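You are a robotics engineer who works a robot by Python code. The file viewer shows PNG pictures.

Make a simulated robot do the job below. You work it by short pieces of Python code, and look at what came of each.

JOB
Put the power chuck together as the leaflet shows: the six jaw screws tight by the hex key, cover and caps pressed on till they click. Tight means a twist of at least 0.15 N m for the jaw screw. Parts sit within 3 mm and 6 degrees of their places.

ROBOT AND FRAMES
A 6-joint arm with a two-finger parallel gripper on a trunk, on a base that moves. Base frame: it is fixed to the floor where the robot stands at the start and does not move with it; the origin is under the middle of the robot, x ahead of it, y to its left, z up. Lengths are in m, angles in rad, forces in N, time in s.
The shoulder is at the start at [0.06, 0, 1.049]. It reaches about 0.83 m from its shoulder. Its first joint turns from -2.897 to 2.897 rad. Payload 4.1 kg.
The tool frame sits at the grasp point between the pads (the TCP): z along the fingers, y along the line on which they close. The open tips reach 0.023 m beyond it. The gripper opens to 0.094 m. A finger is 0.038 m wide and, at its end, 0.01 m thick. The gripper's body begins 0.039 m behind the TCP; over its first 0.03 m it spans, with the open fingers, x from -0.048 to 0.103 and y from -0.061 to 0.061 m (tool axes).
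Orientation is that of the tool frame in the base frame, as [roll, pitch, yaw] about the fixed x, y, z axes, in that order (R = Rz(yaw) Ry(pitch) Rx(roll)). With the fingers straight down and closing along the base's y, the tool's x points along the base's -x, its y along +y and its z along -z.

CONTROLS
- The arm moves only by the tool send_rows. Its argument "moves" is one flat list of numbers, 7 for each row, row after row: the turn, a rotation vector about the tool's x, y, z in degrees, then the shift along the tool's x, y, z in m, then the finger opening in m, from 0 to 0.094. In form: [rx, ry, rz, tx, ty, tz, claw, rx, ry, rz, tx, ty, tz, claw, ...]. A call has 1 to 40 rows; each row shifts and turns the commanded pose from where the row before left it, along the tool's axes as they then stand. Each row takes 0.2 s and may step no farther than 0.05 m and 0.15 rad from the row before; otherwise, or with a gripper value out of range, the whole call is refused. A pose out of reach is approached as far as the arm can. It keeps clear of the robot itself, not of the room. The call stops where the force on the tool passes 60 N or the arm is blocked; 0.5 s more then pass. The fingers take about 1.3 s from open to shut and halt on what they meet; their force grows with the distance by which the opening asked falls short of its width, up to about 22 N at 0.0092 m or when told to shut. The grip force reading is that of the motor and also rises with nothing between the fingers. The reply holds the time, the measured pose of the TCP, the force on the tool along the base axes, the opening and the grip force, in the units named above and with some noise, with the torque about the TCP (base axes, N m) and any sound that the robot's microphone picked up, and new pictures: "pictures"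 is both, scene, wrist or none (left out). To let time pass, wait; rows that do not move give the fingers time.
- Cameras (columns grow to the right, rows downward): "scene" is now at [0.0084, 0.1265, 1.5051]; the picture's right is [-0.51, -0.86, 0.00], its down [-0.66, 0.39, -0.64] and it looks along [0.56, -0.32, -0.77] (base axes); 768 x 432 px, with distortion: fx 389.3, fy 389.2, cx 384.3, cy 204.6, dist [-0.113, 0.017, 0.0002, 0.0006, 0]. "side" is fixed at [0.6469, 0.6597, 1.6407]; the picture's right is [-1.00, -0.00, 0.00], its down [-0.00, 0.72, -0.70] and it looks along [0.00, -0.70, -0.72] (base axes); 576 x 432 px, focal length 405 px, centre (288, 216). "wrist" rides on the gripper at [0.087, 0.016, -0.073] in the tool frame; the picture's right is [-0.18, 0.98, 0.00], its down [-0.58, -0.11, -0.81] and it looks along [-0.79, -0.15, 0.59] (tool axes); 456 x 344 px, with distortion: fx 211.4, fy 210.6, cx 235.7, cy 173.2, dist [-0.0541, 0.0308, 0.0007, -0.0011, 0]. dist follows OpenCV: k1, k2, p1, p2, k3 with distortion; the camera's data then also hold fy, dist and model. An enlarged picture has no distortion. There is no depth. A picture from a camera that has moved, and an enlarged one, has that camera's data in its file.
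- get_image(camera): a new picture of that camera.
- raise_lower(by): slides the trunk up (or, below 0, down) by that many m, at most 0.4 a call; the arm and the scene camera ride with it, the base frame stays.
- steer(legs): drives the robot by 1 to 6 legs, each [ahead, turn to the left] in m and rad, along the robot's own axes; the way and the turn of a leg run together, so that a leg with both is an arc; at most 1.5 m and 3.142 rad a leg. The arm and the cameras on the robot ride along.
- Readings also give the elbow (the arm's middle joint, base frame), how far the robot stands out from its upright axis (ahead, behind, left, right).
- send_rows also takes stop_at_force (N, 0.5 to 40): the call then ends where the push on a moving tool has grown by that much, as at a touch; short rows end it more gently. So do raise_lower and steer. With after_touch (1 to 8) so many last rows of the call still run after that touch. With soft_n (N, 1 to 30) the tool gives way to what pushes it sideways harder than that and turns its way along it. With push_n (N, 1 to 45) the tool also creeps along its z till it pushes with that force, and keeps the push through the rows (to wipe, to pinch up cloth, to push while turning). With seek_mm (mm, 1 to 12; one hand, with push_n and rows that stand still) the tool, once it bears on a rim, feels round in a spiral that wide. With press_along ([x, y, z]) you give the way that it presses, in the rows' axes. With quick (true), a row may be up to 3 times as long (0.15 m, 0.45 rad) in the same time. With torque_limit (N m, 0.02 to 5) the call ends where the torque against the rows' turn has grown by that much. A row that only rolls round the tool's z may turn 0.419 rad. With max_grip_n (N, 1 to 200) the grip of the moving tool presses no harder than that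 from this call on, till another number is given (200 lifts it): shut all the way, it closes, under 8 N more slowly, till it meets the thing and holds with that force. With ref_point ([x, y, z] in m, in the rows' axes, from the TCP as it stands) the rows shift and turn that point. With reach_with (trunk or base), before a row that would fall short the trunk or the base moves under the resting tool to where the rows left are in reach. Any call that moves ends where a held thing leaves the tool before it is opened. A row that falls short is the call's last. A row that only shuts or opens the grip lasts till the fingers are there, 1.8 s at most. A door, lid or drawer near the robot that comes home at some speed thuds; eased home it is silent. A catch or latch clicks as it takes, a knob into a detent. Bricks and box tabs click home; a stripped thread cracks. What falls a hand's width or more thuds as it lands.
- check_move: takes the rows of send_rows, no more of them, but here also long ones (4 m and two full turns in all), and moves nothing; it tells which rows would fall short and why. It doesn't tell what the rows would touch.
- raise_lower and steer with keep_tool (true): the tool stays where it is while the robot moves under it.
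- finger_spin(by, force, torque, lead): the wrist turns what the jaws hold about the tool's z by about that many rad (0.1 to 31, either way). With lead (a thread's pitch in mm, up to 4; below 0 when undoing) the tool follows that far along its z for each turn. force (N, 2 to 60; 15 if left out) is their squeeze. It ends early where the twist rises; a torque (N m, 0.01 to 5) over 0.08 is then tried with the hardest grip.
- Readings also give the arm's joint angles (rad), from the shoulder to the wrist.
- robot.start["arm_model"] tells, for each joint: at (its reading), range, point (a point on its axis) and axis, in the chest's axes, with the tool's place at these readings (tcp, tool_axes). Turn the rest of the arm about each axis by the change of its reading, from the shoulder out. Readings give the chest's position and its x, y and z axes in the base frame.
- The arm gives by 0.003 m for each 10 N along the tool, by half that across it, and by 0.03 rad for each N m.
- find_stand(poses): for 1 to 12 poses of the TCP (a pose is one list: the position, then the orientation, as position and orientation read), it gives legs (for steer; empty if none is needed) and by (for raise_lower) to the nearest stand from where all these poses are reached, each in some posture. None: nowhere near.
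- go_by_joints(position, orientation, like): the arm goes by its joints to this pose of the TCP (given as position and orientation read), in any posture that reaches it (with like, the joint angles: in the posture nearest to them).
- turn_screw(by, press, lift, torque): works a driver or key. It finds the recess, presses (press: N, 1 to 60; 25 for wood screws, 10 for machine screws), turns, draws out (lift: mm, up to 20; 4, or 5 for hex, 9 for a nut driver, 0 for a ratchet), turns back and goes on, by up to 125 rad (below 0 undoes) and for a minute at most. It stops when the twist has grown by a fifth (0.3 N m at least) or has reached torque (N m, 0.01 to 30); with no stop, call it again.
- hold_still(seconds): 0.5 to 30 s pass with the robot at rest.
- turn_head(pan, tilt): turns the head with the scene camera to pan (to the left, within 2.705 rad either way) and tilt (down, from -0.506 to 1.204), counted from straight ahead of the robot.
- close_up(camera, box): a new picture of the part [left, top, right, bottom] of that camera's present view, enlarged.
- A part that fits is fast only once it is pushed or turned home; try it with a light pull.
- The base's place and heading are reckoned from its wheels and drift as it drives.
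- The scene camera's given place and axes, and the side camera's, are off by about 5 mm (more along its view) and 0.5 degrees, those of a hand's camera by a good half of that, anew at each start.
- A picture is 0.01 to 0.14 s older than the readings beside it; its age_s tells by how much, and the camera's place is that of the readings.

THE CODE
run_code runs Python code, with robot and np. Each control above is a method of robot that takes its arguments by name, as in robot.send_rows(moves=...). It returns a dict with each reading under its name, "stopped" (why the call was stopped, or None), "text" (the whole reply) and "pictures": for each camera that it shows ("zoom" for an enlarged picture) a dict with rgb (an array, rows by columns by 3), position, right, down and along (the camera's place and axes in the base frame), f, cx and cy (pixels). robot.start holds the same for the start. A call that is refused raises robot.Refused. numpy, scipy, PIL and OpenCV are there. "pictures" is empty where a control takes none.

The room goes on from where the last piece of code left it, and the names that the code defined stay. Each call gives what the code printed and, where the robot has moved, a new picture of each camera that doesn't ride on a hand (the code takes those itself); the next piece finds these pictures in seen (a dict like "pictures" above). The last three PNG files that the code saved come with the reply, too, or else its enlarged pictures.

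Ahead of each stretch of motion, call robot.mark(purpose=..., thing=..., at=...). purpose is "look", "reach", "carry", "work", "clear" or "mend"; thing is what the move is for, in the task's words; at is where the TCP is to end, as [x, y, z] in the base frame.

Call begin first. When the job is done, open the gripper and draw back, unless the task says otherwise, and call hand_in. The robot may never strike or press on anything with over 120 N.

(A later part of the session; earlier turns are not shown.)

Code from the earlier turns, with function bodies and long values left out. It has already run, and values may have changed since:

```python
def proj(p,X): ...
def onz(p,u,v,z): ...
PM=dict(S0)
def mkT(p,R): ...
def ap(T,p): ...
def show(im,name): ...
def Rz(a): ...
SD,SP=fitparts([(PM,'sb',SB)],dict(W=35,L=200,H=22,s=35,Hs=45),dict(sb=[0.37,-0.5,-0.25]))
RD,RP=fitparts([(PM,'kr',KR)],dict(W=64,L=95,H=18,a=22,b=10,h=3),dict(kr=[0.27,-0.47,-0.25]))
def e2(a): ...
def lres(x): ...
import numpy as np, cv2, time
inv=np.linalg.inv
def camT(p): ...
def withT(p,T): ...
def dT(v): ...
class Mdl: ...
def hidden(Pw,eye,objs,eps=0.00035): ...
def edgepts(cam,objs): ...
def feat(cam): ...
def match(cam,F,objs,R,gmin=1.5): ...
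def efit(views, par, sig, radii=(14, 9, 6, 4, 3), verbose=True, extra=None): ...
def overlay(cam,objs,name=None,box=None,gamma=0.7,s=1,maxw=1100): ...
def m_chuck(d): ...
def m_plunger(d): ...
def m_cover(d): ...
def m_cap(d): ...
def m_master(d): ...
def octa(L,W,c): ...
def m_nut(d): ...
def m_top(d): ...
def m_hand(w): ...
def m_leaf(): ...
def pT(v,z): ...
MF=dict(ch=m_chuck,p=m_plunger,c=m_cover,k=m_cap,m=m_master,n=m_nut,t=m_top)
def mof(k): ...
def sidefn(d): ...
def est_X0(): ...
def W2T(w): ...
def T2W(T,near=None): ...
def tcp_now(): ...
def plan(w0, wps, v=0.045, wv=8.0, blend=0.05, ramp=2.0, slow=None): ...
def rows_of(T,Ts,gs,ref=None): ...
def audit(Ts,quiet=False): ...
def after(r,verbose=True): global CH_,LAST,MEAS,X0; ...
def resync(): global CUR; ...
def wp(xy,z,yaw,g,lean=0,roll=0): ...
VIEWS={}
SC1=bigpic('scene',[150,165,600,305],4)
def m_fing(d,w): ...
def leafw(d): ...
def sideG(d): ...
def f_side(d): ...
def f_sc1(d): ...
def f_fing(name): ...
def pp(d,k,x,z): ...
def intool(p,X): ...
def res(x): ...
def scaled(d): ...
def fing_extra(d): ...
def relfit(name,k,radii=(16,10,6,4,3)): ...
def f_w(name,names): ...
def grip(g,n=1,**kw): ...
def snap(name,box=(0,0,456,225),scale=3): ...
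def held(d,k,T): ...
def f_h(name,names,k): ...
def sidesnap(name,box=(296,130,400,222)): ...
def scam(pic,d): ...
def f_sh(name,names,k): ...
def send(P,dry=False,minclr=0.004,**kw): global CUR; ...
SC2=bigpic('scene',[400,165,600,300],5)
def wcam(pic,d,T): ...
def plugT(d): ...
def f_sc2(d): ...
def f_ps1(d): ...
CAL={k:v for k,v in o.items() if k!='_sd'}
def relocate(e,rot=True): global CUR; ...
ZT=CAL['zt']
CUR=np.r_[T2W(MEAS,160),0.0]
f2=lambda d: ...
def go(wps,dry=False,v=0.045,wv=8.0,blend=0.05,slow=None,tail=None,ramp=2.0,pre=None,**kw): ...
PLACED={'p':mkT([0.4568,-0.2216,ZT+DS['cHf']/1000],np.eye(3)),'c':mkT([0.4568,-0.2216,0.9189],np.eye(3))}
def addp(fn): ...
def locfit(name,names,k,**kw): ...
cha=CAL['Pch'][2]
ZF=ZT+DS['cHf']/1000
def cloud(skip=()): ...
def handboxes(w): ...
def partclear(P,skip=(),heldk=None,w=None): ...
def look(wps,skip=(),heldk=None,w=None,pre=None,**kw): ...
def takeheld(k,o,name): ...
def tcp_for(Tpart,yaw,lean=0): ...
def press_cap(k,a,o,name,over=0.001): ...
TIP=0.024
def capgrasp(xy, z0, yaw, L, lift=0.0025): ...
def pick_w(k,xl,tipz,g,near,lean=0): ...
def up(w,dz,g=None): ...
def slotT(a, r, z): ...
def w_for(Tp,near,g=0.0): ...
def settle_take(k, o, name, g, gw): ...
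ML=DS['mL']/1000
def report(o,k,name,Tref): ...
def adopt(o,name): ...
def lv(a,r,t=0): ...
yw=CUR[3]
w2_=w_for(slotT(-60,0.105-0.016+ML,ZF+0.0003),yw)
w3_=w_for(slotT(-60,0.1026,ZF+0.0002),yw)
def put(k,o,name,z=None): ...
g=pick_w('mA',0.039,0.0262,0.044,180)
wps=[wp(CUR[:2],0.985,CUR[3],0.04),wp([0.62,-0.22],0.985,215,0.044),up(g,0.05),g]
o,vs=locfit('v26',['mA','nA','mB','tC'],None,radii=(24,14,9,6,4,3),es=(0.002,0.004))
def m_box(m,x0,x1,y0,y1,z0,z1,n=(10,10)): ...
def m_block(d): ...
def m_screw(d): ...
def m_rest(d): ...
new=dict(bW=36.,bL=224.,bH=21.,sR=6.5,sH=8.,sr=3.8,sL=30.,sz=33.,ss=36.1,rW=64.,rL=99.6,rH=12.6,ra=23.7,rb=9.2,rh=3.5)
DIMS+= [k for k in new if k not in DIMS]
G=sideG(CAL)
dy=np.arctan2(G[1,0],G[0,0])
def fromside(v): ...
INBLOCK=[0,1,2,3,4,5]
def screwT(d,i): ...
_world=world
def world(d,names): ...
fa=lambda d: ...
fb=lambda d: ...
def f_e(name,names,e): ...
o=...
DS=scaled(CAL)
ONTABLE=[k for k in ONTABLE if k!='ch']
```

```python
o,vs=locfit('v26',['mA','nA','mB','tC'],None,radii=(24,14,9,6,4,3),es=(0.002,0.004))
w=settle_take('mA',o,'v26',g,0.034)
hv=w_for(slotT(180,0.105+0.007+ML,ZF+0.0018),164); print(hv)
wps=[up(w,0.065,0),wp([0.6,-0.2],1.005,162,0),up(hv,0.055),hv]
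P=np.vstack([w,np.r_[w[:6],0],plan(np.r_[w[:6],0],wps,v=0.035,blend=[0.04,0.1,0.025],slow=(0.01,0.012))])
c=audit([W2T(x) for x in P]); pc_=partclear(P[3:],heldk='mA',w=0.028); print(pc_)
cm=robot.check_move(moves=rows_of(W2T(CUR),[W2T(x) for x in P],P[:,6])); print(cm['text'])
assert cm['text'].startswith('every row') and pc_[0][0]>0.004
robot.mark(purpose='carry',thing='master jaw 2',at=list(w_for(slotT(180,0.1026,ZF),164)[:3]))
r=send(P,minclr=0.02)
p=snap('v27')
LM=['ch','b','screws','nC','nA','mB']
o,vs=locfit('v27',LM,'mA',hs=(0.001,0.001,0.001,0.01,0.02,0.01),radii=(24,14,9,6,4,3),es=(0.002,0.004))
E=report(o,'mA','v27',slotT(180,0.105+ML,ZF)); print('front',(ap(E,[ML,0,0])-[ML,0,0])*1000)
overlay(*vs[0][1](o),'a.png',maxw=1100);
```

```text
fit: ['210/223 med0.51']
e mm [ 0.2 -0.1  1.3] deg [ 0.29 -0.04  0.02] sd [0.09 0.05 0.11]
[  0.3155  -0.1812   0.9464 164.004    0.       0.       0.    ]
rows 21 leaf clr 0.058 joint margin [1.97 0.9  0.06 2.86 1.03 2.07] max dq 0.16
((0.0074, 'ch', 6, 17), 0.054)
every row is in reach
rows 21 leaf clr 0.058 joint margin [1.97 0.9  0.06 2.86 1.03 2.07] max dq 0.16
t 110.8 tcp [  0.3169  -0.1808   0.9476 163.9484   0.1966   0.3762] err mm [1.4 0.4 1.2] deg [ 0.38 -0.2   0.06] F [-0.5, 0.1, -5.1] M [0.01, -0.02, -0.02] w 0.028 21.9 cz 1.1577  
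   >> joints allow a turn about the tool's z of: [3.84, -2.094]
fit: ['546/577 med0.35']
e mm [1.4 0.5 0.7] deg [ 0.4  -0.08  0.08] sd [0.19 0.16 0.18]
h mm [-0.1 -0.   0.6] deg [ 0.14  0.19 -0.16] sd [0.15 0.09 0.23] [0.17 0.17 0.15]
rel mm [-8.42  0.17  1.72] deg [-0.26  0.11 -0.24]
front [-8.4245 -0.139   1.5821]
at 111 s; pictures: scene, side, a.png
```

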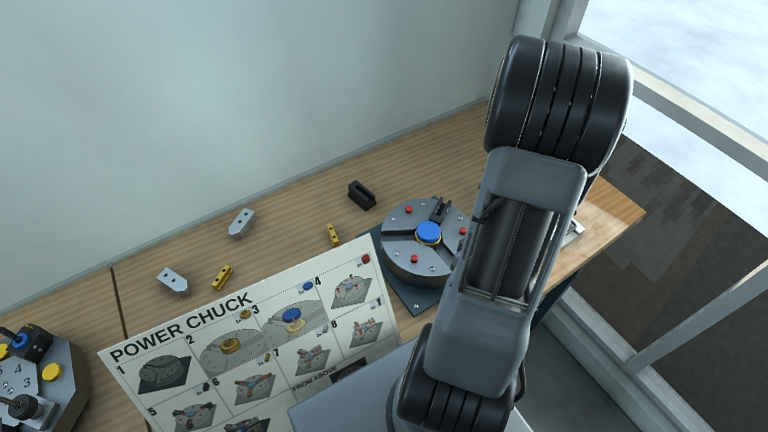

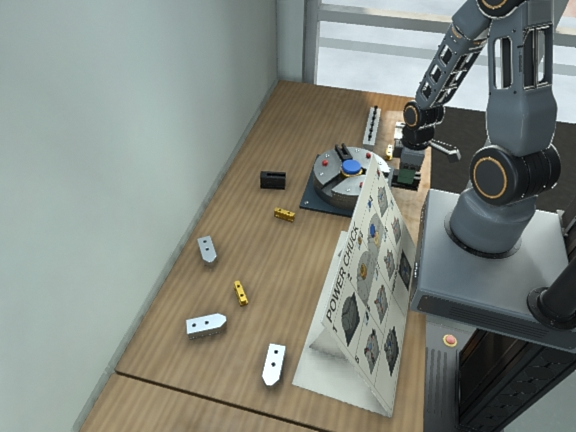

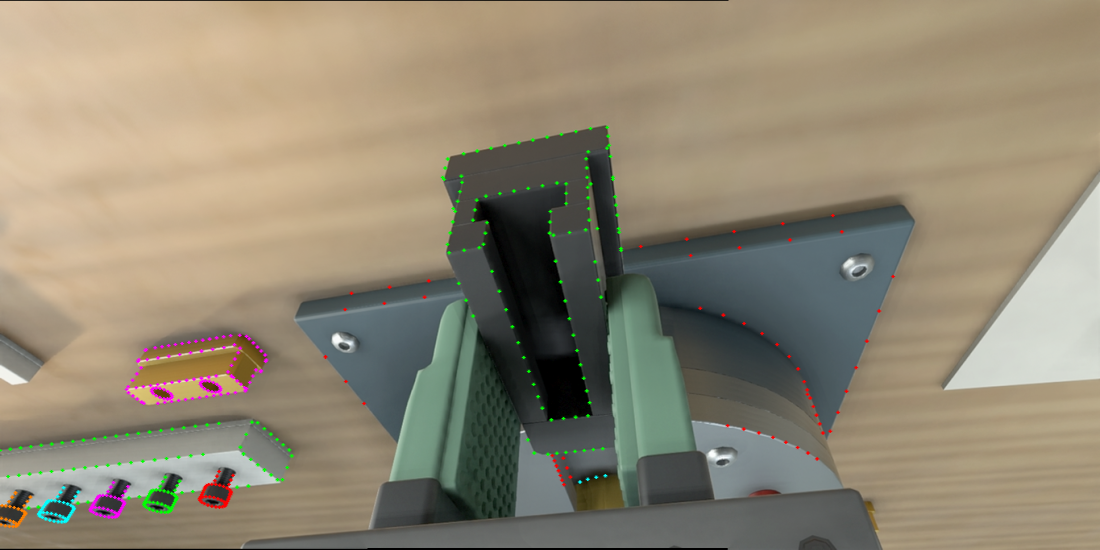

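```python
sidesnap('v27',(340,140,436,212))
o,vs=locfit('v27',LM,'mA',hs=(0.001,0.001,0.001,0.01,0.02,0.01),radii=(14,9,6,4,3),es=(0.002,0.004))
E=report(o,'mA','v27',slotT(180,0.105+ML,ZF)); print('front',(ap(E,[ML,0,0])-[ML,0,0])*1000)
adopt(o,'v27'); yw=CUR[3]
w1_=w_for(slotT(180,0.105+0.004+ML,ZF+0.0008),yw); w2_=w_for(slotT(180,0.105-0.012+ML,ZF+0.0008),yw)
robot.mark(purpose='work',thing='master jaw 2',at=list(w_for(slotT(180,0.1026,ZF),yw)[:3]))
r=go([w1_,w2_],v=0.003,blend=0.002,ramp=1,stop_at_force=7)
p=snap('v28'); sidesnap('v28',(340,140,436,212))
o,vs=locfit('v28',LM,'mA',hs=(0.0005,0.0005,0.0005,0.005,0.01,0.005),radii=(14,9,6,4,3),es=(0.002,0.004))
E=report(o,'mA','v28',slotT(180,0.105+ML,ZF)); print('front',(ap(E,[ML,0,0])-[ML,0,0])*1000)
overlay(*vs[1][1](o),'b.png',box=[220,100,520,340],s=2.5);
```

```text
fit: ['543/577 med0.35', '513/546 med0.33']
e mm [1.2 0.5 0.8] deg [ 0.42 -0.06  0.11] sd [0.15 0.16 0.17]
h mm [ 0.  -0.   0.4] deg [ 0.21  0.16 -0.17] sd [0.13 0.09 0.19] [0.17 0.15 0.15]
rel mm [-8.11  0.2   1.42] deg [-0.21  0.09 -0.28]
front [-8.1094 -0.1571  1.3023]
rows 8 leaf clr 0.116 joint margin [1.98 1.68 0.06 2.85 1.72 2.08] max dq 0.01
t 112.5 tcp [  0.3263  -0.1823   0.9477 164.1707   0.0646  -0.0618] err mm [1.9 1.1 2.6] deg [-0.27  0.09  0.01] F [-1.5, 0.4, -4.8] M [0.02, 0.05, -0.01] w 0.028 22.3 cz 1.1577 STOP: stopped in row 6: the force on the tool changed by as much as was asked; the commanded pose now lies on the row's line, as far along as the tool got
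   >> joints allow a turn about the tool's z of: [3.84, -2.094] | stopped in row 6: the force on the tool changed by as much as was asked; the commanded pose now lies on the row's line, as far along as the tool got
   CUR [  0.3244  -0.1834   0.9451 164.1763   0.1569   0.21     0.    ]
fit: ['520/555 med0.35', '468/534 med0.30']
e mm [ 1.4  1.5 -0.9] deg [-0.21  0.18  0.07] sd [0.15 0.15 0.17]
h mm [-0.  -0.   0.5] deg [ 0.18  0.19 -0.2 ] sd [0.12 0.08 0.18] [0.15 0.15 0.13]
rel mm [0.84 1.68 1.89] deg [ 0.18  0.22 -0.1 ]
front [0.8365 1.556  1.6119]
at 113 s; pictures: scene, side, b.png
```

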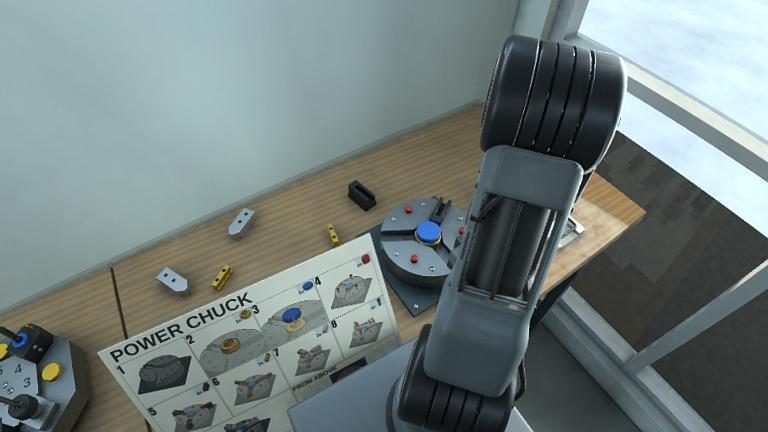

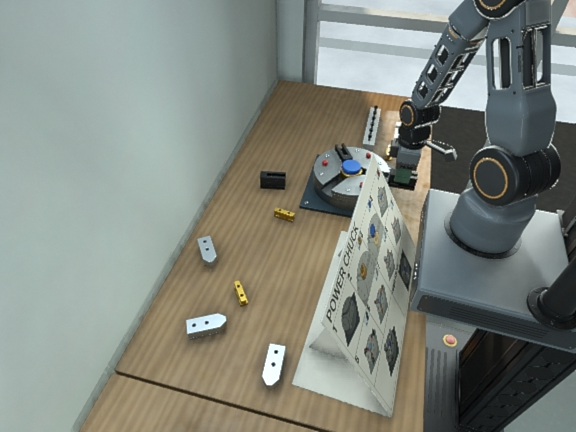

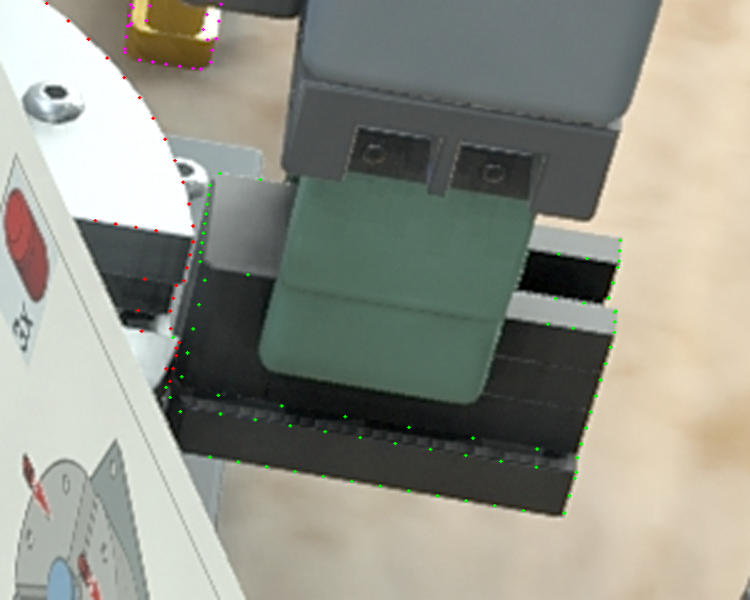

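```python
def nudge(E_now,want,Tref,ptl,**kw):
    # translate so that the part's point ptl goes from its measured place to 'want' (in Tref axes)
    d=Tref[:3,:3]@(np.array(want)+ptl-ap(E_now,ptl)); w=CUR.copy(); w[:3]+=d; return w
CAL['h']=o['h']; relocate(o['ev28'],rot=False); Tref=slotT(180,0.105+ML,ZF)
w=nudge(E,[0.0003,0,0.0006],Tref,np.array([ML,0,0]))
r=send(np.array([w,w]))
p=snap('v29'); sidesnap('v29',(340,140,436,212))
o,vs=locfit('v29',LM,'mA',hs=(0.0005,0.0005,0.0005,0.005,0.01,0.005),radii=(14,9,6,4,3),es=(0.002,0.005))
E=report(o,'mA','v29',Tref); print('front',(ap(E,[ML,0,0])-[ML,0,0])*1000)
show(np.zeros((8,8,3),np.uint8),'a.png')
```

```text
t 113.1 tcp [  0.3247  -0.1824   0.9464 164.2182   0.06    -0.1945] err mm [2.1 0.5 1.4] deg [-0.4   0.1  -0.04] F [-1.0, 0.5, -5.5] M [0.03, 0.01, 0.02] w 0.028 21.6 cz 1.1577  
   >> joints allow a turn about the tool's z of: [3.84, -2.094]
fit: ['515/551 med0.35', '469/535 med0.33']
e mm [-0.5 -0.1 -0.2] deg [-0.28  0.18  0.02] sd [0.15 0.15 0.16]
h mm [ 0.  -0.   0.4] deg [ 0.16  0.19 -0.23] sd [0.12 0.08 0.18] [0.15 0.15 0.14]
rel mm [0.8  0.05 1.02] deg [ 0.23  0.22 -0.07]
front [ 0.8016 -0.043   0.7385]
at 113 s; pictures: scene, side, a.png
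```

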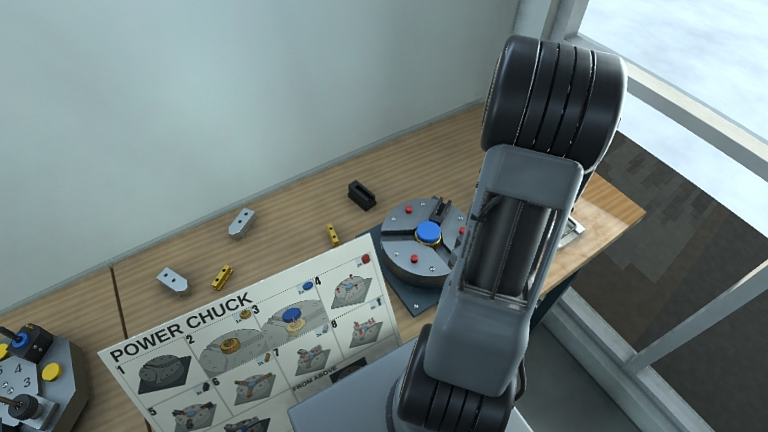

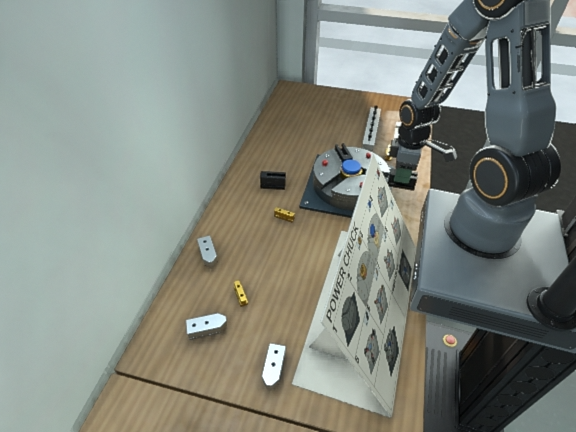

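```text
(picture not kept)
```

```python
CAL['h']=o['h']; relocate(o['ev29'],rot=False); N_=np.array([ML,0,0])
wa=nudge(E,[0.002,0,0.0001],Tref,N_); wb=nudge(E,[0.105+ML-0.1028,0,0.0000],Tref,N_)
r=go([wa,wb],v=0.005,blend=0.001,ramp=1.5,tail=[0],stop_at_force=9)
p=snap('v30'); sidesnap('v30',(330,130,426,212))
o,vs=locfit('v30',LM,'mA',hs=(0.0005,0.0005,0.0005,0.005,0.01,0.005),radii=(14,9,6,4,3),es=(0.002,0.004))
E=report(o,'mA','v30',slotT(180,0.1026,ZF))
overlay(*vs[0][1](o),'a.png',maxw=900);
```

```text
rows 18 leaf clr 0.116 joint margin [2.   1.6  0.08 2.86 1.64 2.1 ] max dq 0.01
t 115.9 tcp [  0.3661  -0.1962   0.9461 164.1671   0.0922  -0.0108] err mm [-0.2 -0.7  1.7] deg [-0.22  0.06  0.01] F [0.2, 0.1, -3.0] M [-0.06, 0.03, 0.0] w 0.028 21.3 cz 1.1577 STOP: stopped in row 12: the force on the tool changed by as much as was asked; the commanded pose now lies on the row's line, as far along as the tool got
   >> joints allow a turn about the tool's z of: [3.84, -2.094] | stopped in row 12: the force on the tool changed by as much as was asked; the commanded pose now lies on the row's line, as far along as the tool got
   CUR [  0.3663  -0.1955   0.9445 164.1763   0.1569   0.21     0.    ]
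fit: ['548/581 med0.36', '502/521 med0.29']
e mm [ 1.4 -0.3  0.1] deg [-0.16  0.08  0.07] sd [0.09 0.08 0.08]
h mm [ 0.1 -0.1  0.4] deg [ 0.05  0.04 -0.16] sd [0.12 0.09 0.18] [0.16 0.17 0.14]
rel mm [-30.68  -0.37   0.2 ] deg [-0.   -0.04 -0.06]
at 116 s; pictures: scene, side, a.png
```

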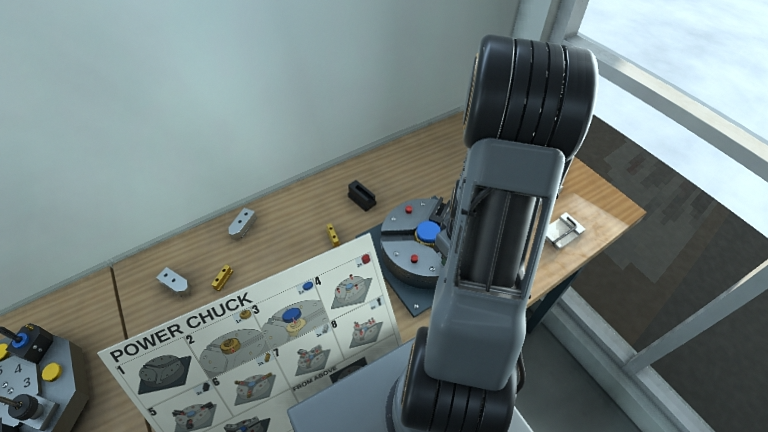

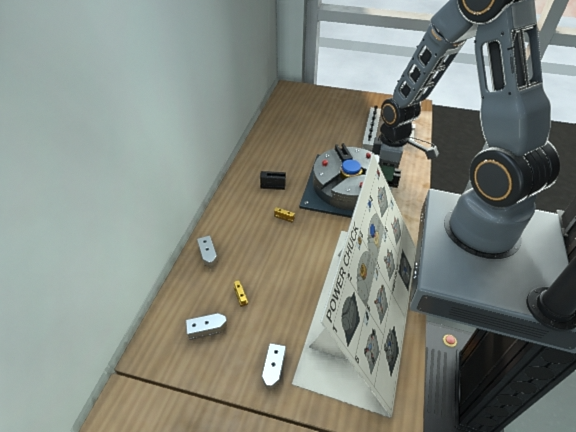

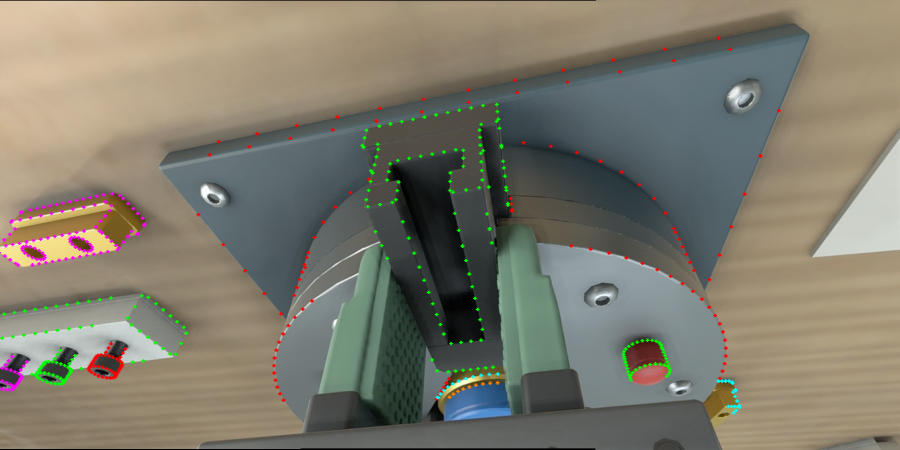

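```python
CAL['h']=o['h']; relocate(o['ev30'],rot=False); Tref=slotT(180,0.1026,ZF)
wa=nudge(E,[-0.027,0,0.0005],Tref,N_/2); wb=nudge(E,[0.0,0,0.0005],Tref,N_/2)
r=go([wa,wb],v=0.004,blend=0.001,ramp=1.5,tail=[0],stop_at_force=14)
p=snap('v31'); sidesnap('v31',(330,130,426,212))
o,vs=locfit('v31',LM,'mA',hs=(0.0005,0.0005,0.0005,0.005,0.01,0.005),radii=(14,9,6,4,3),es=(0.002,0.004))
E=report(o,'mA','v31',slotT(180,0.1026,ZF))
overlay(*vs[0][1](o),'a.png',maxw=700);
```

```text
rows 11 leaf clr 0.116 joint margin [2.11 1.6  0.18 2.86 1.64 2.21] max dq 0.01
t 118.5 tcp [  0.3961  -0.2038   0.9457 164.1635   0.1638  -0.0412] err mm [ 1.6 -0.3  1.1] deg [-0.25 -0.01  0.01] F [-0.8, 0.7, -2.0] M [-0.05, 0.04, -0.01] w 0.028 21.7 cz 1.1577  
   >> joints allow a turn about the tool's z of: [3.665, -2.269]
fit: ['470/522 med0.39', '413/463 med0.31']
e mm [ 0.5 -0.5  0.3] deg [-0.23  0.03  0.1 ] sd [0.05 0.05 0.06]
h mm [-0.1 -0.   0.7] deg [ 0.03  0.12 -0.15] sd [0.13 0.11 0.19] [0.18 0.18 0.15]
rel mm [-0.62 -0.3   0.34] deg [ 0.06 -0.   -0.08]
at 119 s; pictures: scene, side, a.png
```

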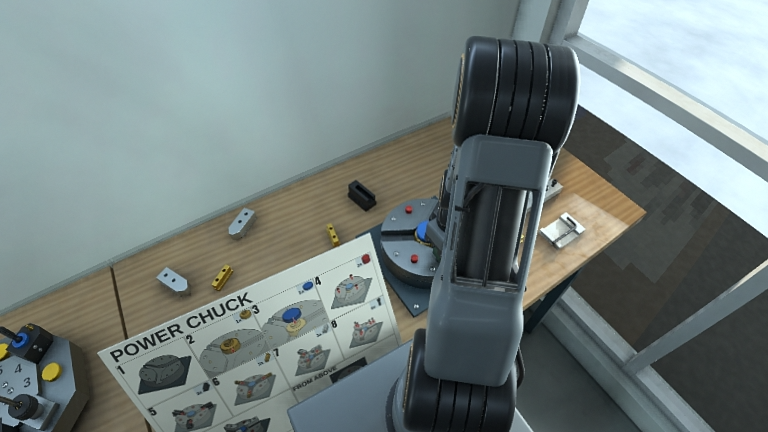

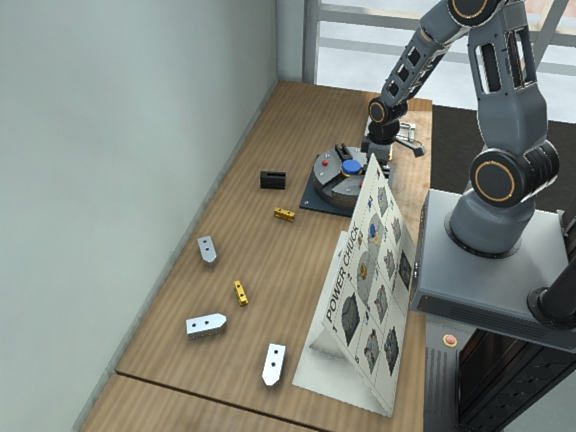

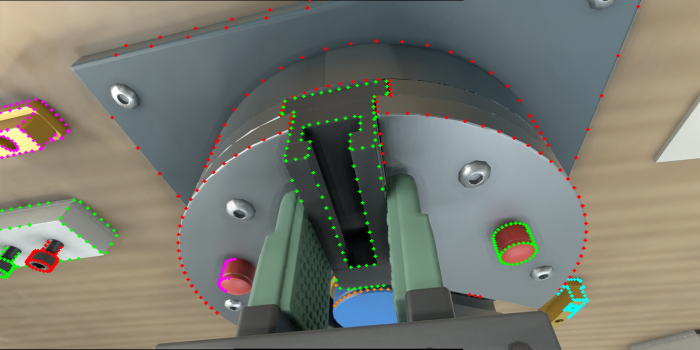

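```python
put('mA',o,'v31',ZF)
relocate(o['ev31']+[0,0,-0.0008,0,0,0],rot=False)
g=pick_w('mB',0.039,0.0262,0.044,180); print(g)
robot.mark(purpose='clear',thing='master jaw 2',at=[*CUR[:2],0.985])
r=grip(0.038)
wps=[wp(CUR[:2],0.99,CUR[3],0.04),up(g,0.075),g]
P=look(wps,skip=('mA','mB'),blend=[0.018,0.05])
robot.mark(purpose='reach',thing='master jaw 3',at=g[:3])
r=go(wps,blend=[0.018,0.05],minclr=0.02,slow=(0.012,0.012))
p=snap('v32'); o,vs=locfit('v32',['mB','nA','ch'],None,radii=(24,14,9,6,4,3),es=(0.002,0.004))
overlay(*vs[0][1](o),'a.png',maxw=600);
print(ap(inv(W2T(CUR)@dT(o['ev32'])),[*CAL['PmB'][:2],ZT]))
```

```text
[np.float64(0.6785004579322778), np.float64(-0.23847739234062498), np.float64(0.89858234831096), np.float64(174.5483967189054), 0, 0, 0.044]
t 119.3 tcp [  0.3962  -0.204    0.9458 164.1475   0.1865  -0.0195] err mm [ 2.3 -0.1  0.6] deg [-0.23 -0.03  0.03] F [-0.3, 0.0, -0.4] M [0.02, 0.04, 0.02] w 0.0379 0.0 cz 1.1577  
   >> mean force: [0.14, 0.4, -1.03] | joints allow a turn about the tool's z of: [3.665, -2.269]
rows 11 leaf clr 0.091 joint margin [2.17 1.02 0.25 2.86 1.14 2.27] max dq 0.18
parts ((0.0156, 'ch', 2, 0), 0.106)
rows 13 leaf clr 0.091 joint margin [2.17 1.02 0.25 2.86 1.13 2.27] max dq 0.18
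t 122.3 tcp [  0.6817  -0.2382   0.9002 174.6946   0.0429  -0.2513] err mm [3.2 0.3 1.6] deg [-0.25 -0.04 -0.15] F [0.0, 0.3, 0.3] M [-0.03, 0.03, 0.0] w 0.0442 0.0 cz 1.1577  
   >> joints allow a turn about the tool's z of: [3.491, -2.443]
fit: ['163/170 med0.48']
e mm [-0.8  0.2  0.7] deg [-0.28 -0.06 -0.08] sd [0.11 0.06 0.14]
[ 0.0399 -0.0004  0.0494]
at 122 s; pictures: scene, side, a.png
```

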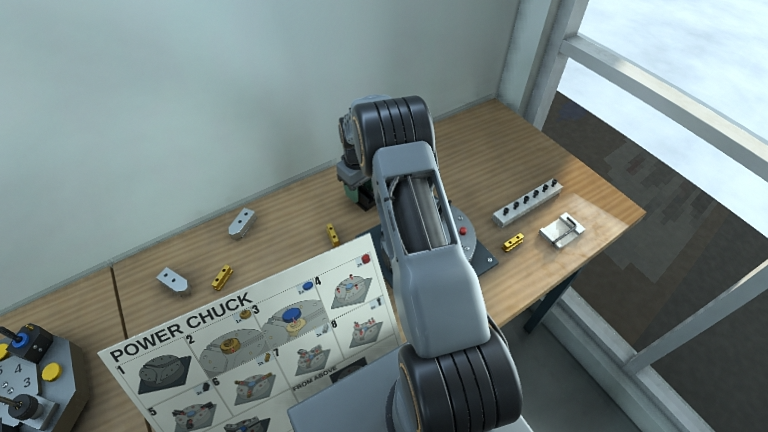

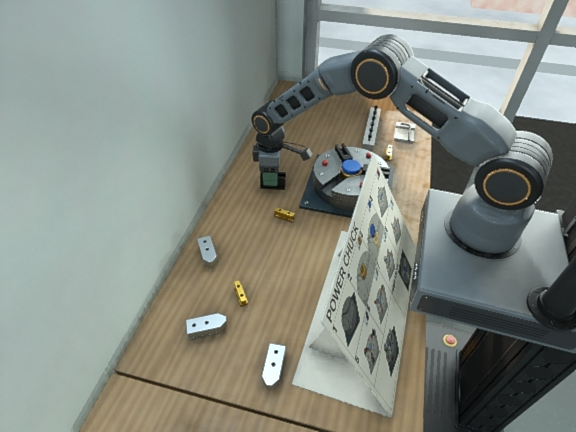

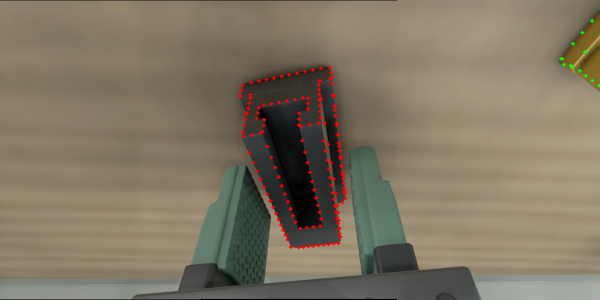

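```python
w=settle_take('mB',o,'v32',g,0.034)
hv=w_for(slotT(60,0.105+0.005+ML,ZF+0.0015),44); hv0=w_for(slotT(60,0.105+0.03+ML,ZF+0.0015),44); print(hv)
wps=[up(w,0.055,0),wp([0.635,-0.13],0.962,85,0),hv0,hv]
P=np.vstack([w,np.r_[w[:6],0],plan(np.r_[w[:6],0],wps,v=0.035,blend=[0.035,0.06,0.015],slow=(0.008,0.008))])
c=audit([W2T(x) for x in P]); pc_=partclear(P[3:],heldk='mB',w=0.028); print(pc_)
assert pc_[0][0]>0.004
robot.mark(purpose='carry',thing='master jaw 3',at=list(w_for(slotT(60,0.1026,ZF),44)[:3]))
r=send(P,minclr=0.02)
p=snap('v33'); sidesnap('v33',(280,140,400,230))
LM=['ch','b','screws','nC','nA']; Tref=slotT(60,0.105+ML,ZF)
o,vs=locfit('v33',LM,'mB',hs=(0.001,0.001,0.001,0.01,0.02,0.01),radii=(24,14,9,6,4,3),es=(0.002,0.004))
E=report(o,'mB','v33',Tref); print('front',(ap(E,[ML,0,0])-[ML,0,0])*1000)
overlay(*vs[0][1](o),'a.png',maxw=900); overlay(*vs[1][1](o),'b.png');
```

```text
[ 0.5592 -0.1214  0.9461 44.004   0.      0.      0.    ]
rows 24 leaf clr 0.075 joint margin [2.59 1.02 0.49 2.86 1.14 1.11] max dq 0.15
((0.0054, 'ch', 6, 20), 0.106)
rows 24 leaf clr 0.075 joint margin [2.59 1.02 0.49 2.86 1.14 1.11] max dq 0.15
t 127.9 tcp [ 0.5627 -0.1206  0.9478 44.3025 -0.2926  0.0805] err mm [3.5 0.8 1.7] deg [ 0.08  0.29 -0.3 ] F [-0.2, -0.3, -5.7] M [-0.02, -0.02, 0.03] w 0.0278 22.4 cz 1.1577  
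   >> joints allow a turn about the tool's z of: [1.047, -4.887]
fit: ['169/185 med0.42', '680/735 med0.34']
e mm [ 2.4  1.6 -0.1] deg [ 0.18  0.15 -0.12] sd [0.21 0.17 0.25]
h mm [-0.5 -0.1  0.5] deg [-0.16  0.09 -0.13] sd [0.14 0.1  0.21] [0.18 0.16 0.14]
rel mm [-7.97  1.24  2.21] deg [-0.35  0.24 -0.01]
front [-7.9702  1.229   1.9051]
at 128 s; pictures: scene, side, a.png, b.png
```

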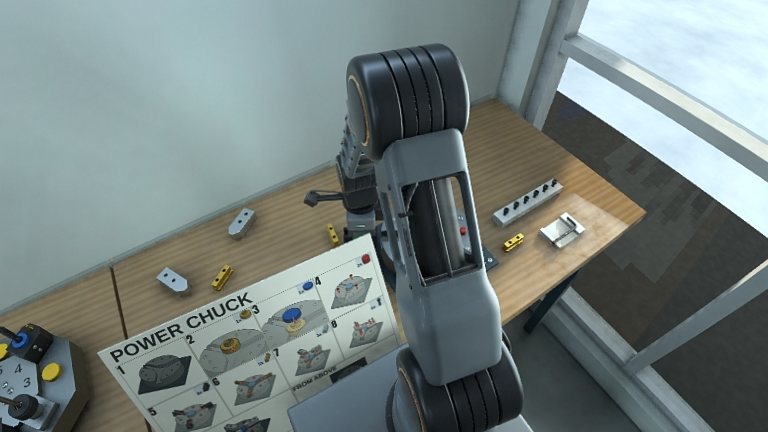

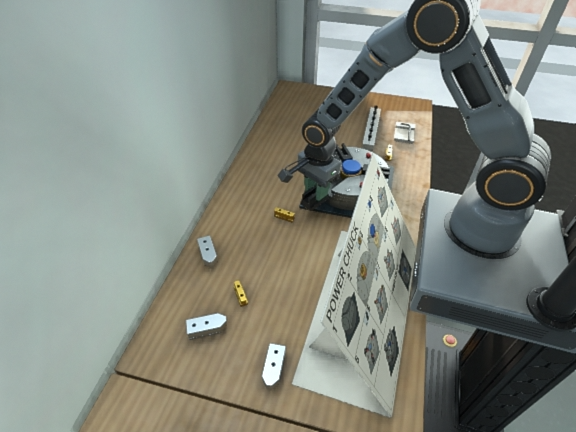

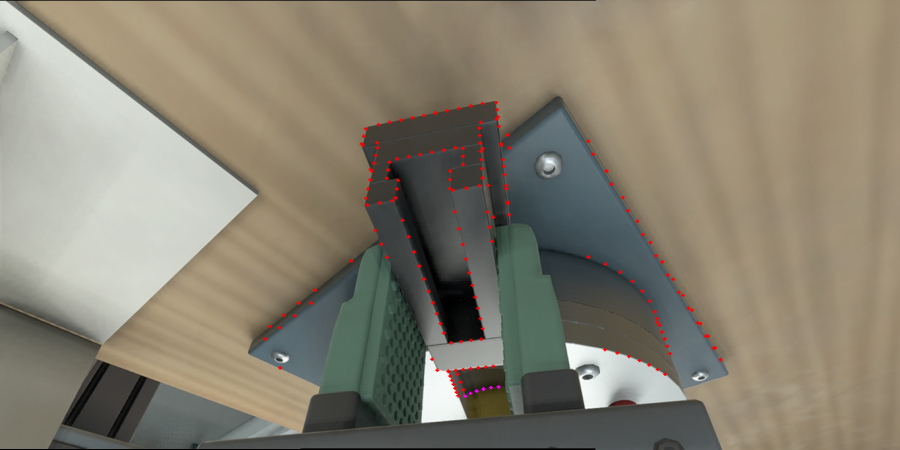

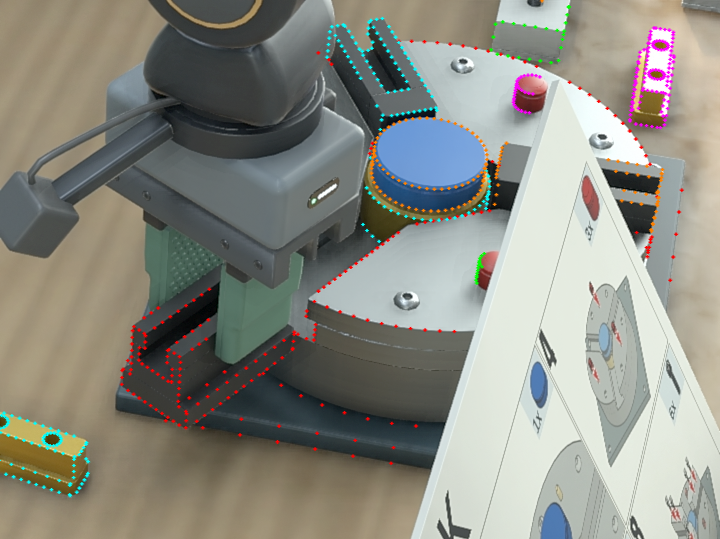

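```python
CAL['h']=o['h']; relocate(o['ev33'],rot=False)
wa=nudge(E,[-0.003,0,0.0006],Tref,N_); wm=nudge(E,[0.006,0,0.0006],Tref,N_); wb=nudge(E,[0.105+ML-0.1026,0,0.0004],Tref,N_)
robot.mark(purpose='work',thing='master jaw 3',at=list(wb[:3]))
P1=plan(CUR,[wa,wm],v=0.003,blend=0.002,ramp=0.5); P2=plan(wm,[wb],v=0.005,ramp=0.8)
r=send(np.vstack([P1,P2,P2[-1]]),stop_at_force=12)
p=snap('v34'); sidesnap('v34',(280,140,400,230))
o,vs=locfit('v34',LM,'mB',hs=(0.0005,0.0005,0.0005,0.005,0.01,0.005),radii=(14,9,6,4,3),es=(0.002,0.004))
E=report(o,'mB','v34',slotT(60,0.1026,ZF)); print('front',(ap(E,[ML,0,0])-[ML,0,0])*1000)
overlay(*vs[0][1](o),'a.png',maxw=700);
```

```text
rows 22 leaf clr 0.075 joint margin [2.45 1.49 0.44 2.86 1.51 1.15] max dq 0.01
t 130.1 tcp [ 0.5519 -0.1289  0.9468 43.9773 -0.5295  0.0476] err mm [0.4 0.4 2. ] deg [0.05 0.53 0.03] F [1.3, 1.4, -5.6] M [0.05, -0.02, -0.01] w 0.0278 21.6 cz 1.1577 STOP: stopped in row 8: the force on the tool changed by as much as was asked; the commanded pose now lies on the row's line, as far along as the tool got
   >> joints allow a turn about the tool's z of: [1.222, -4.712] | stopped in row 8: the force on the tool changed by as much as was asked; the commanded pose now lies on the row's line, as far along as the tool got
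   CUR [ 0.5515 -0.1293  0.9449 44.004   0.      0.      0.    ]
fit: ['127/194 med0.57', '589/676 med0.37']
e mm [ 1.4  0.4 -0.4] deg [-0.06  0.23  0.22] sd [0.23 0.18 0.27]
h mm [-1.1 -0.2  0.8] deg [-0.21  0.44  0.02] sd [0.22 0.09 0.31] [0.16 0.33 0.15]
rel mm [-72.03   0.76   1.61] deg [-0.14  0.67 -0.2 ]
front [-72.0322   0.4989   0.7637]
at 130 s; pictures: scene, side, a.png
```

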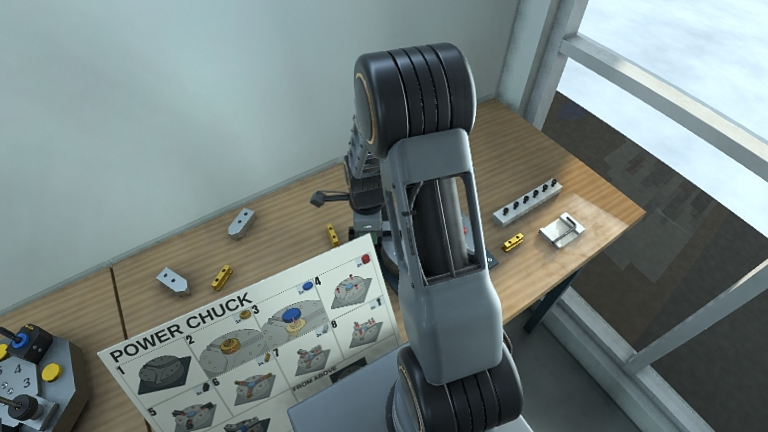

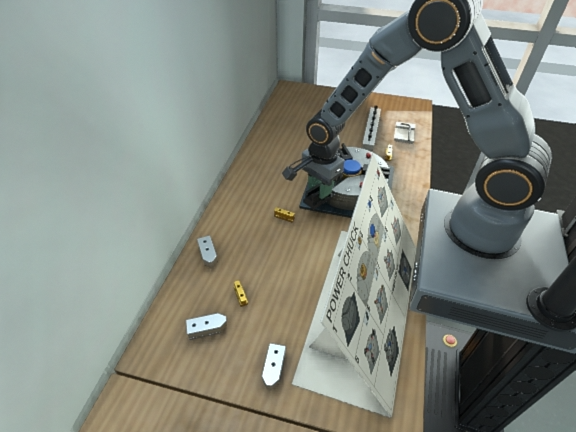

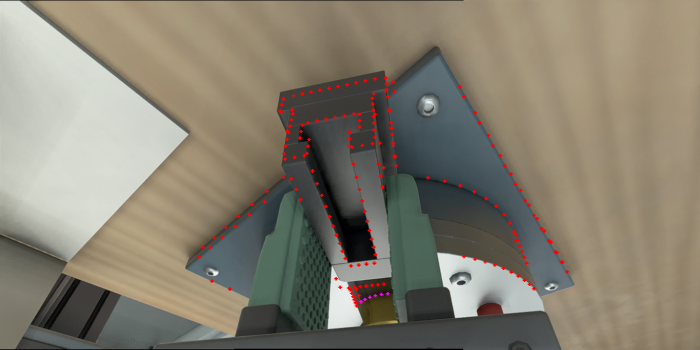

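```python
h0=CAL['h'].copy()
o,vs=locfit('v34',LM,'mB',hs=(0.003,0.0005,0.002,0.005,0.06,0.005),radii=(30,20,14,9,6,4,3),es=(0.002,0.004))
Tref=slotT(60,0.105+ML,ZF)
E=report(o,'mB','v34',Tref); print('front',(ap(E,[ML,0,0])-[ML,0,0])*1000)
overlay(*vs[0][1](o),'a.png',maxw=900); overlay(*vs[1][1](o),'b.png',box=[100,200,420,450],s=3);
```

```text
fit: ['187/198 med0.54', '620/675 med0.34']
e mm [ 0.8  0.  -0.1] deg [-0.05  0.4   0.03] sd [0.19 0.15 0.22]
h mm [-4.4 -0.   3.8] deg [-0.08  5.24 -0.12] sd [0.14 0.09 0.21] [0.15 0.15 0.12]
rel mm [0.52 0.38 4.46] deg [-0.03  5.64 -0.15]
front [ 0.1707  0.1933 -2.6952]
at 130 s; pictures: a.png, b.png
```

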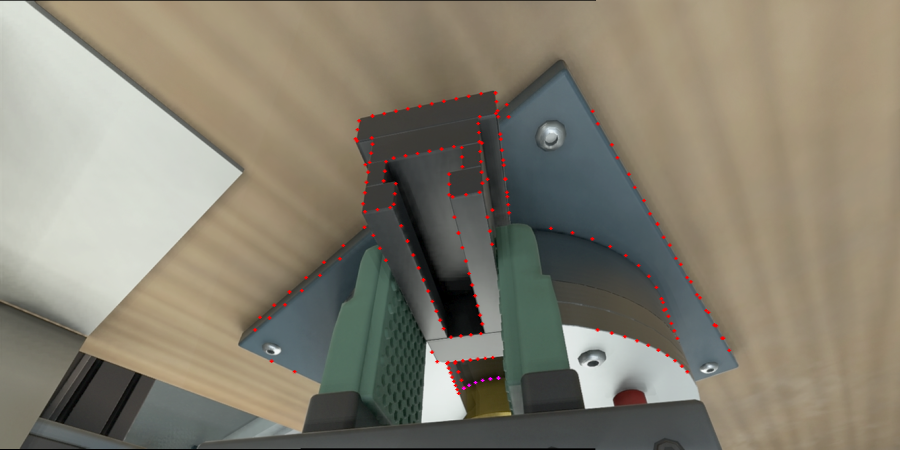

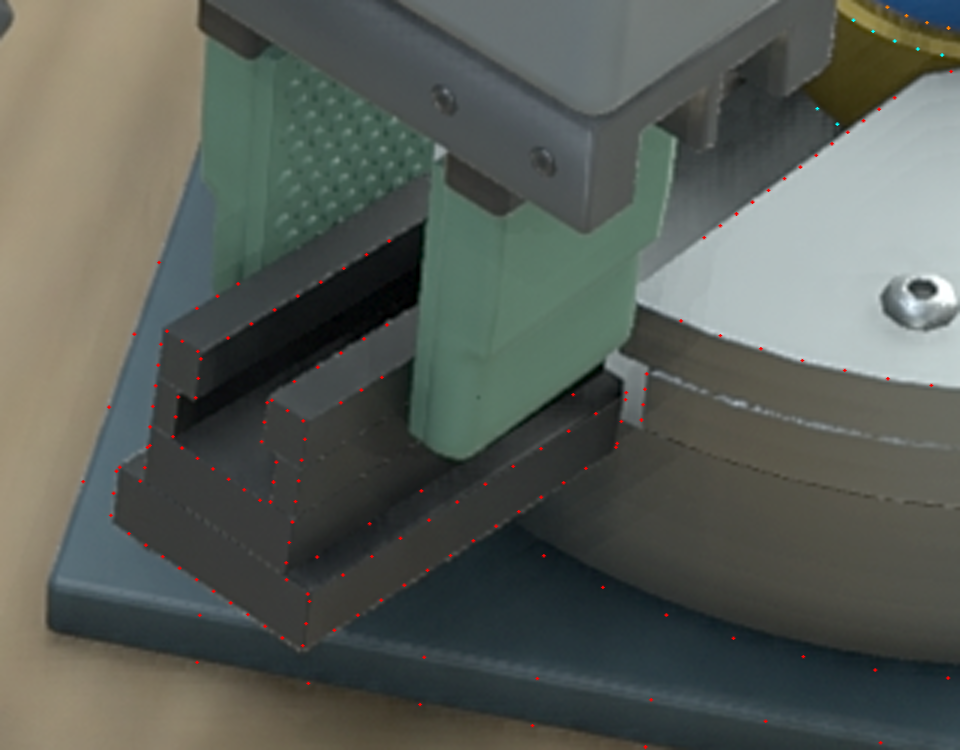

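```python
CAL['h']=o['h']; relocate(o['ev34'],rot=False)
H=CAL['H0']@dT(CAL['h']); print('finger corners in jaw frame',ap(inv(H),[[0.019,0.014,TIP],[-0.019,0.014,TIP]])*1000)
Erot=dT(np.r_[0,0,0,o['ev34'][3:]])
def w_for2(Tp,near,Erot): return np.r_[T2W(Tp@inv(Erot@CAL['H0']@dT(CAL['h'])),near),0]
wl=w_for2(slotT(60,0.105+0.003+ML,ZF+0.0015),44,Erot); print(wl,CUR)
wk=CUR.copy(); wk[:2]+=0.004*e2(cha+np.radians(60))
robot.mark(purpose='mend',thing='master jaw 3',at=list(wl[:3]))
r=go([wk,wl],v=0.004,wv=2.5,blend=0.002,ramp=1)
p=snap('v35'); sidesnap('v35',(280,140,400,230))
o,vs=locfit('v35',LM,'mB',hs=(0.0005,0.0005,0.0005,0.005,0.01,0.005),radii=(20,14,9,6,4,3),es=(0.002,0.004))
E=report(o,'mB','v35',Tref); print('front',(ap(E,[ML,0,0])-[ML,0,0])*1000)
overlay(*vs[1][1](o),'b.png',box=[100,200,420,450],s=3);
```

```text
finger corners in jaw frame [[22.1805 14.0556 24.5769]
 [60.0217 14.1342 28.0468]]
[ 0.5578 -0.1228  0.9461 44.1519  5.6362 -0.021   0.    ] [ 0.5521 -0.1288  0.945  44.004   0.      0.      0.    ]
t 131.5 tcp [ 0.5587 -0.1216  0.9469 44.0038  5.276   0.0159] err mm [0.9 1.2 0.8] deg [0.05 0.36 0.15] F [-0.5, -1.0, -6.1] M [-0.02, 0.01, -0.04] w 0.0278 21.9 cz 1.1577  
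   >> joints allow a turn about the tool's z of: [0.873, -5.061]
fit: ['183/209 med0.38', '704/746 med0.34']
e mm [ 1.2 -0.1  0.8] deg [0.05 0.22 0.12] sd [0.19 0.15 0.24]
h mm [-4.4  0.   3.9] deg [-0.02  5.33 -0.15] sd [0.12 0.08 0.19] [0.15 0.15 0.12]
rel mm [-4.   -0.06  0.63] deg [-0.03 -0.09 -0.13]
front [-3.9981 -0.2246  0.7433]
at 132 s; pictures: scene, side, b.png
```

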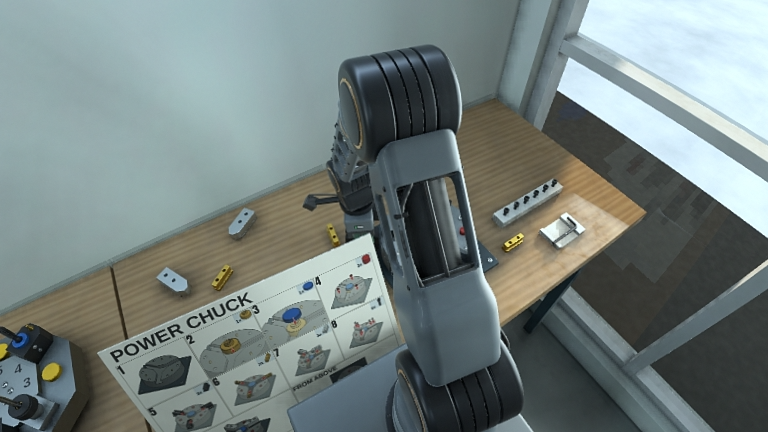

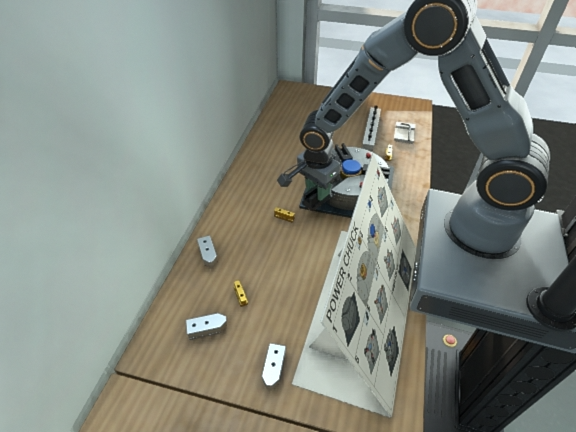

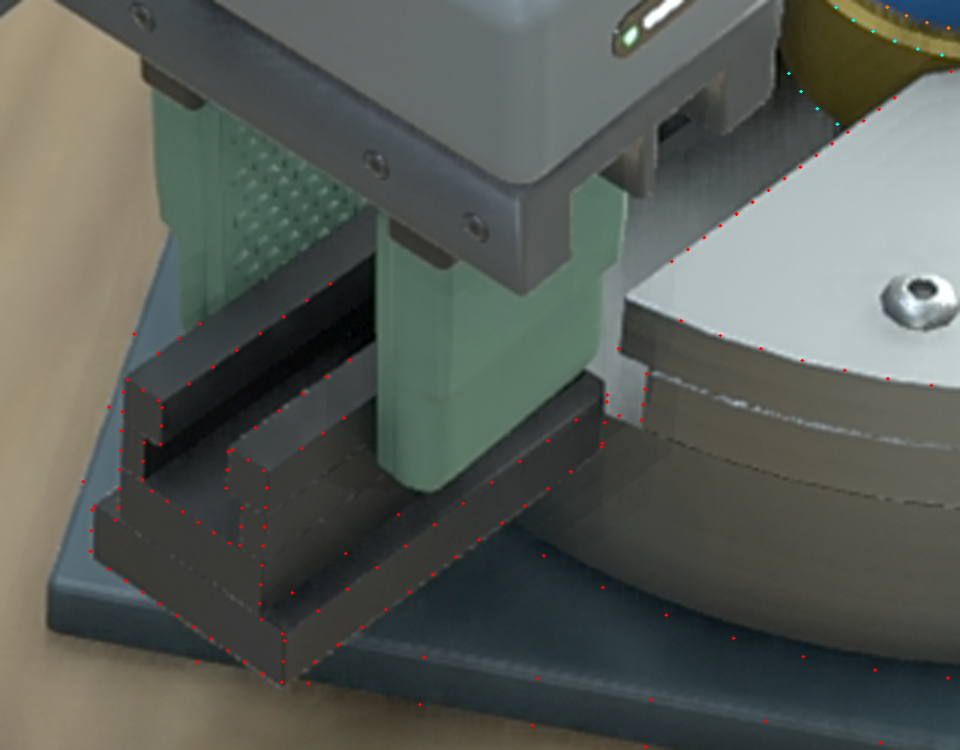

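```python
CAL['h']=o['h']; relocate(o['ev35'],rot=False)
robot.mark(purpose='work',thing='master jaw 3',at=list(nudge(E,[0.105+ML-0.1026,0,0.0004],Tref,N_)[:3]))
r=go([nudge(E,[-0.002,0,0.0015],Tref,N_),nudge(E,[0.0013,0,0.0015],Tref,N_)],v=0.002,blend=0.001,ramp=0.5,tail=[0],stop_at_force=5)
p=snap('v36'); sidesnap('v36',(280,140,400,230))
o,vs=locfit('v36',LM,'mB',hs=(0.0005,0.0005,0.0005,0.005,0.01,0.005),radii=(14,9,6,4,3),es=(0.002,0.004))
E=report(o,'mB','v36',Tref); print('front',(ap(E,[ML,0,0])-[ML,0,0])*1000)
overlay(*vs[1][1](o),'b.png',box=[240,270,380,380],s=4);
```

```text
t 132.8 tcp [ 0.5559 -0.1261  0.947  44.0992  4.9805 -0.0412] err mm [ 1.  -0.3  1. ] deg [-0.02  0.66  0.05] F [1.9, 1.8, -5.4] M [0.1, -0.08, 0.07] w 0.0278 22.0 cz 1.1577  
   >> joints allow a turn about the tool's z of: [0.873, -5.061]
fit: ['184/214 med0.34', '666/712 med0.34']
e mm [ 0.6 -0.7  0.2] deg [0.02 0.39 0.05] sd [0.19 0.15 0.24]
h mm [-4.5  0.1  4. ] deg [ 0.07  5.31 -0.14] sd [0.12 0.08 0.19] [0.14 0.15 0.12]
rel mm [ 0.5  -0.54  1.27] deg [ 0.08  0.07 -0.04]
front [ 0.5047 -0.5912  1.1885]
at 133 s; pictures: scene, side, b.png
```

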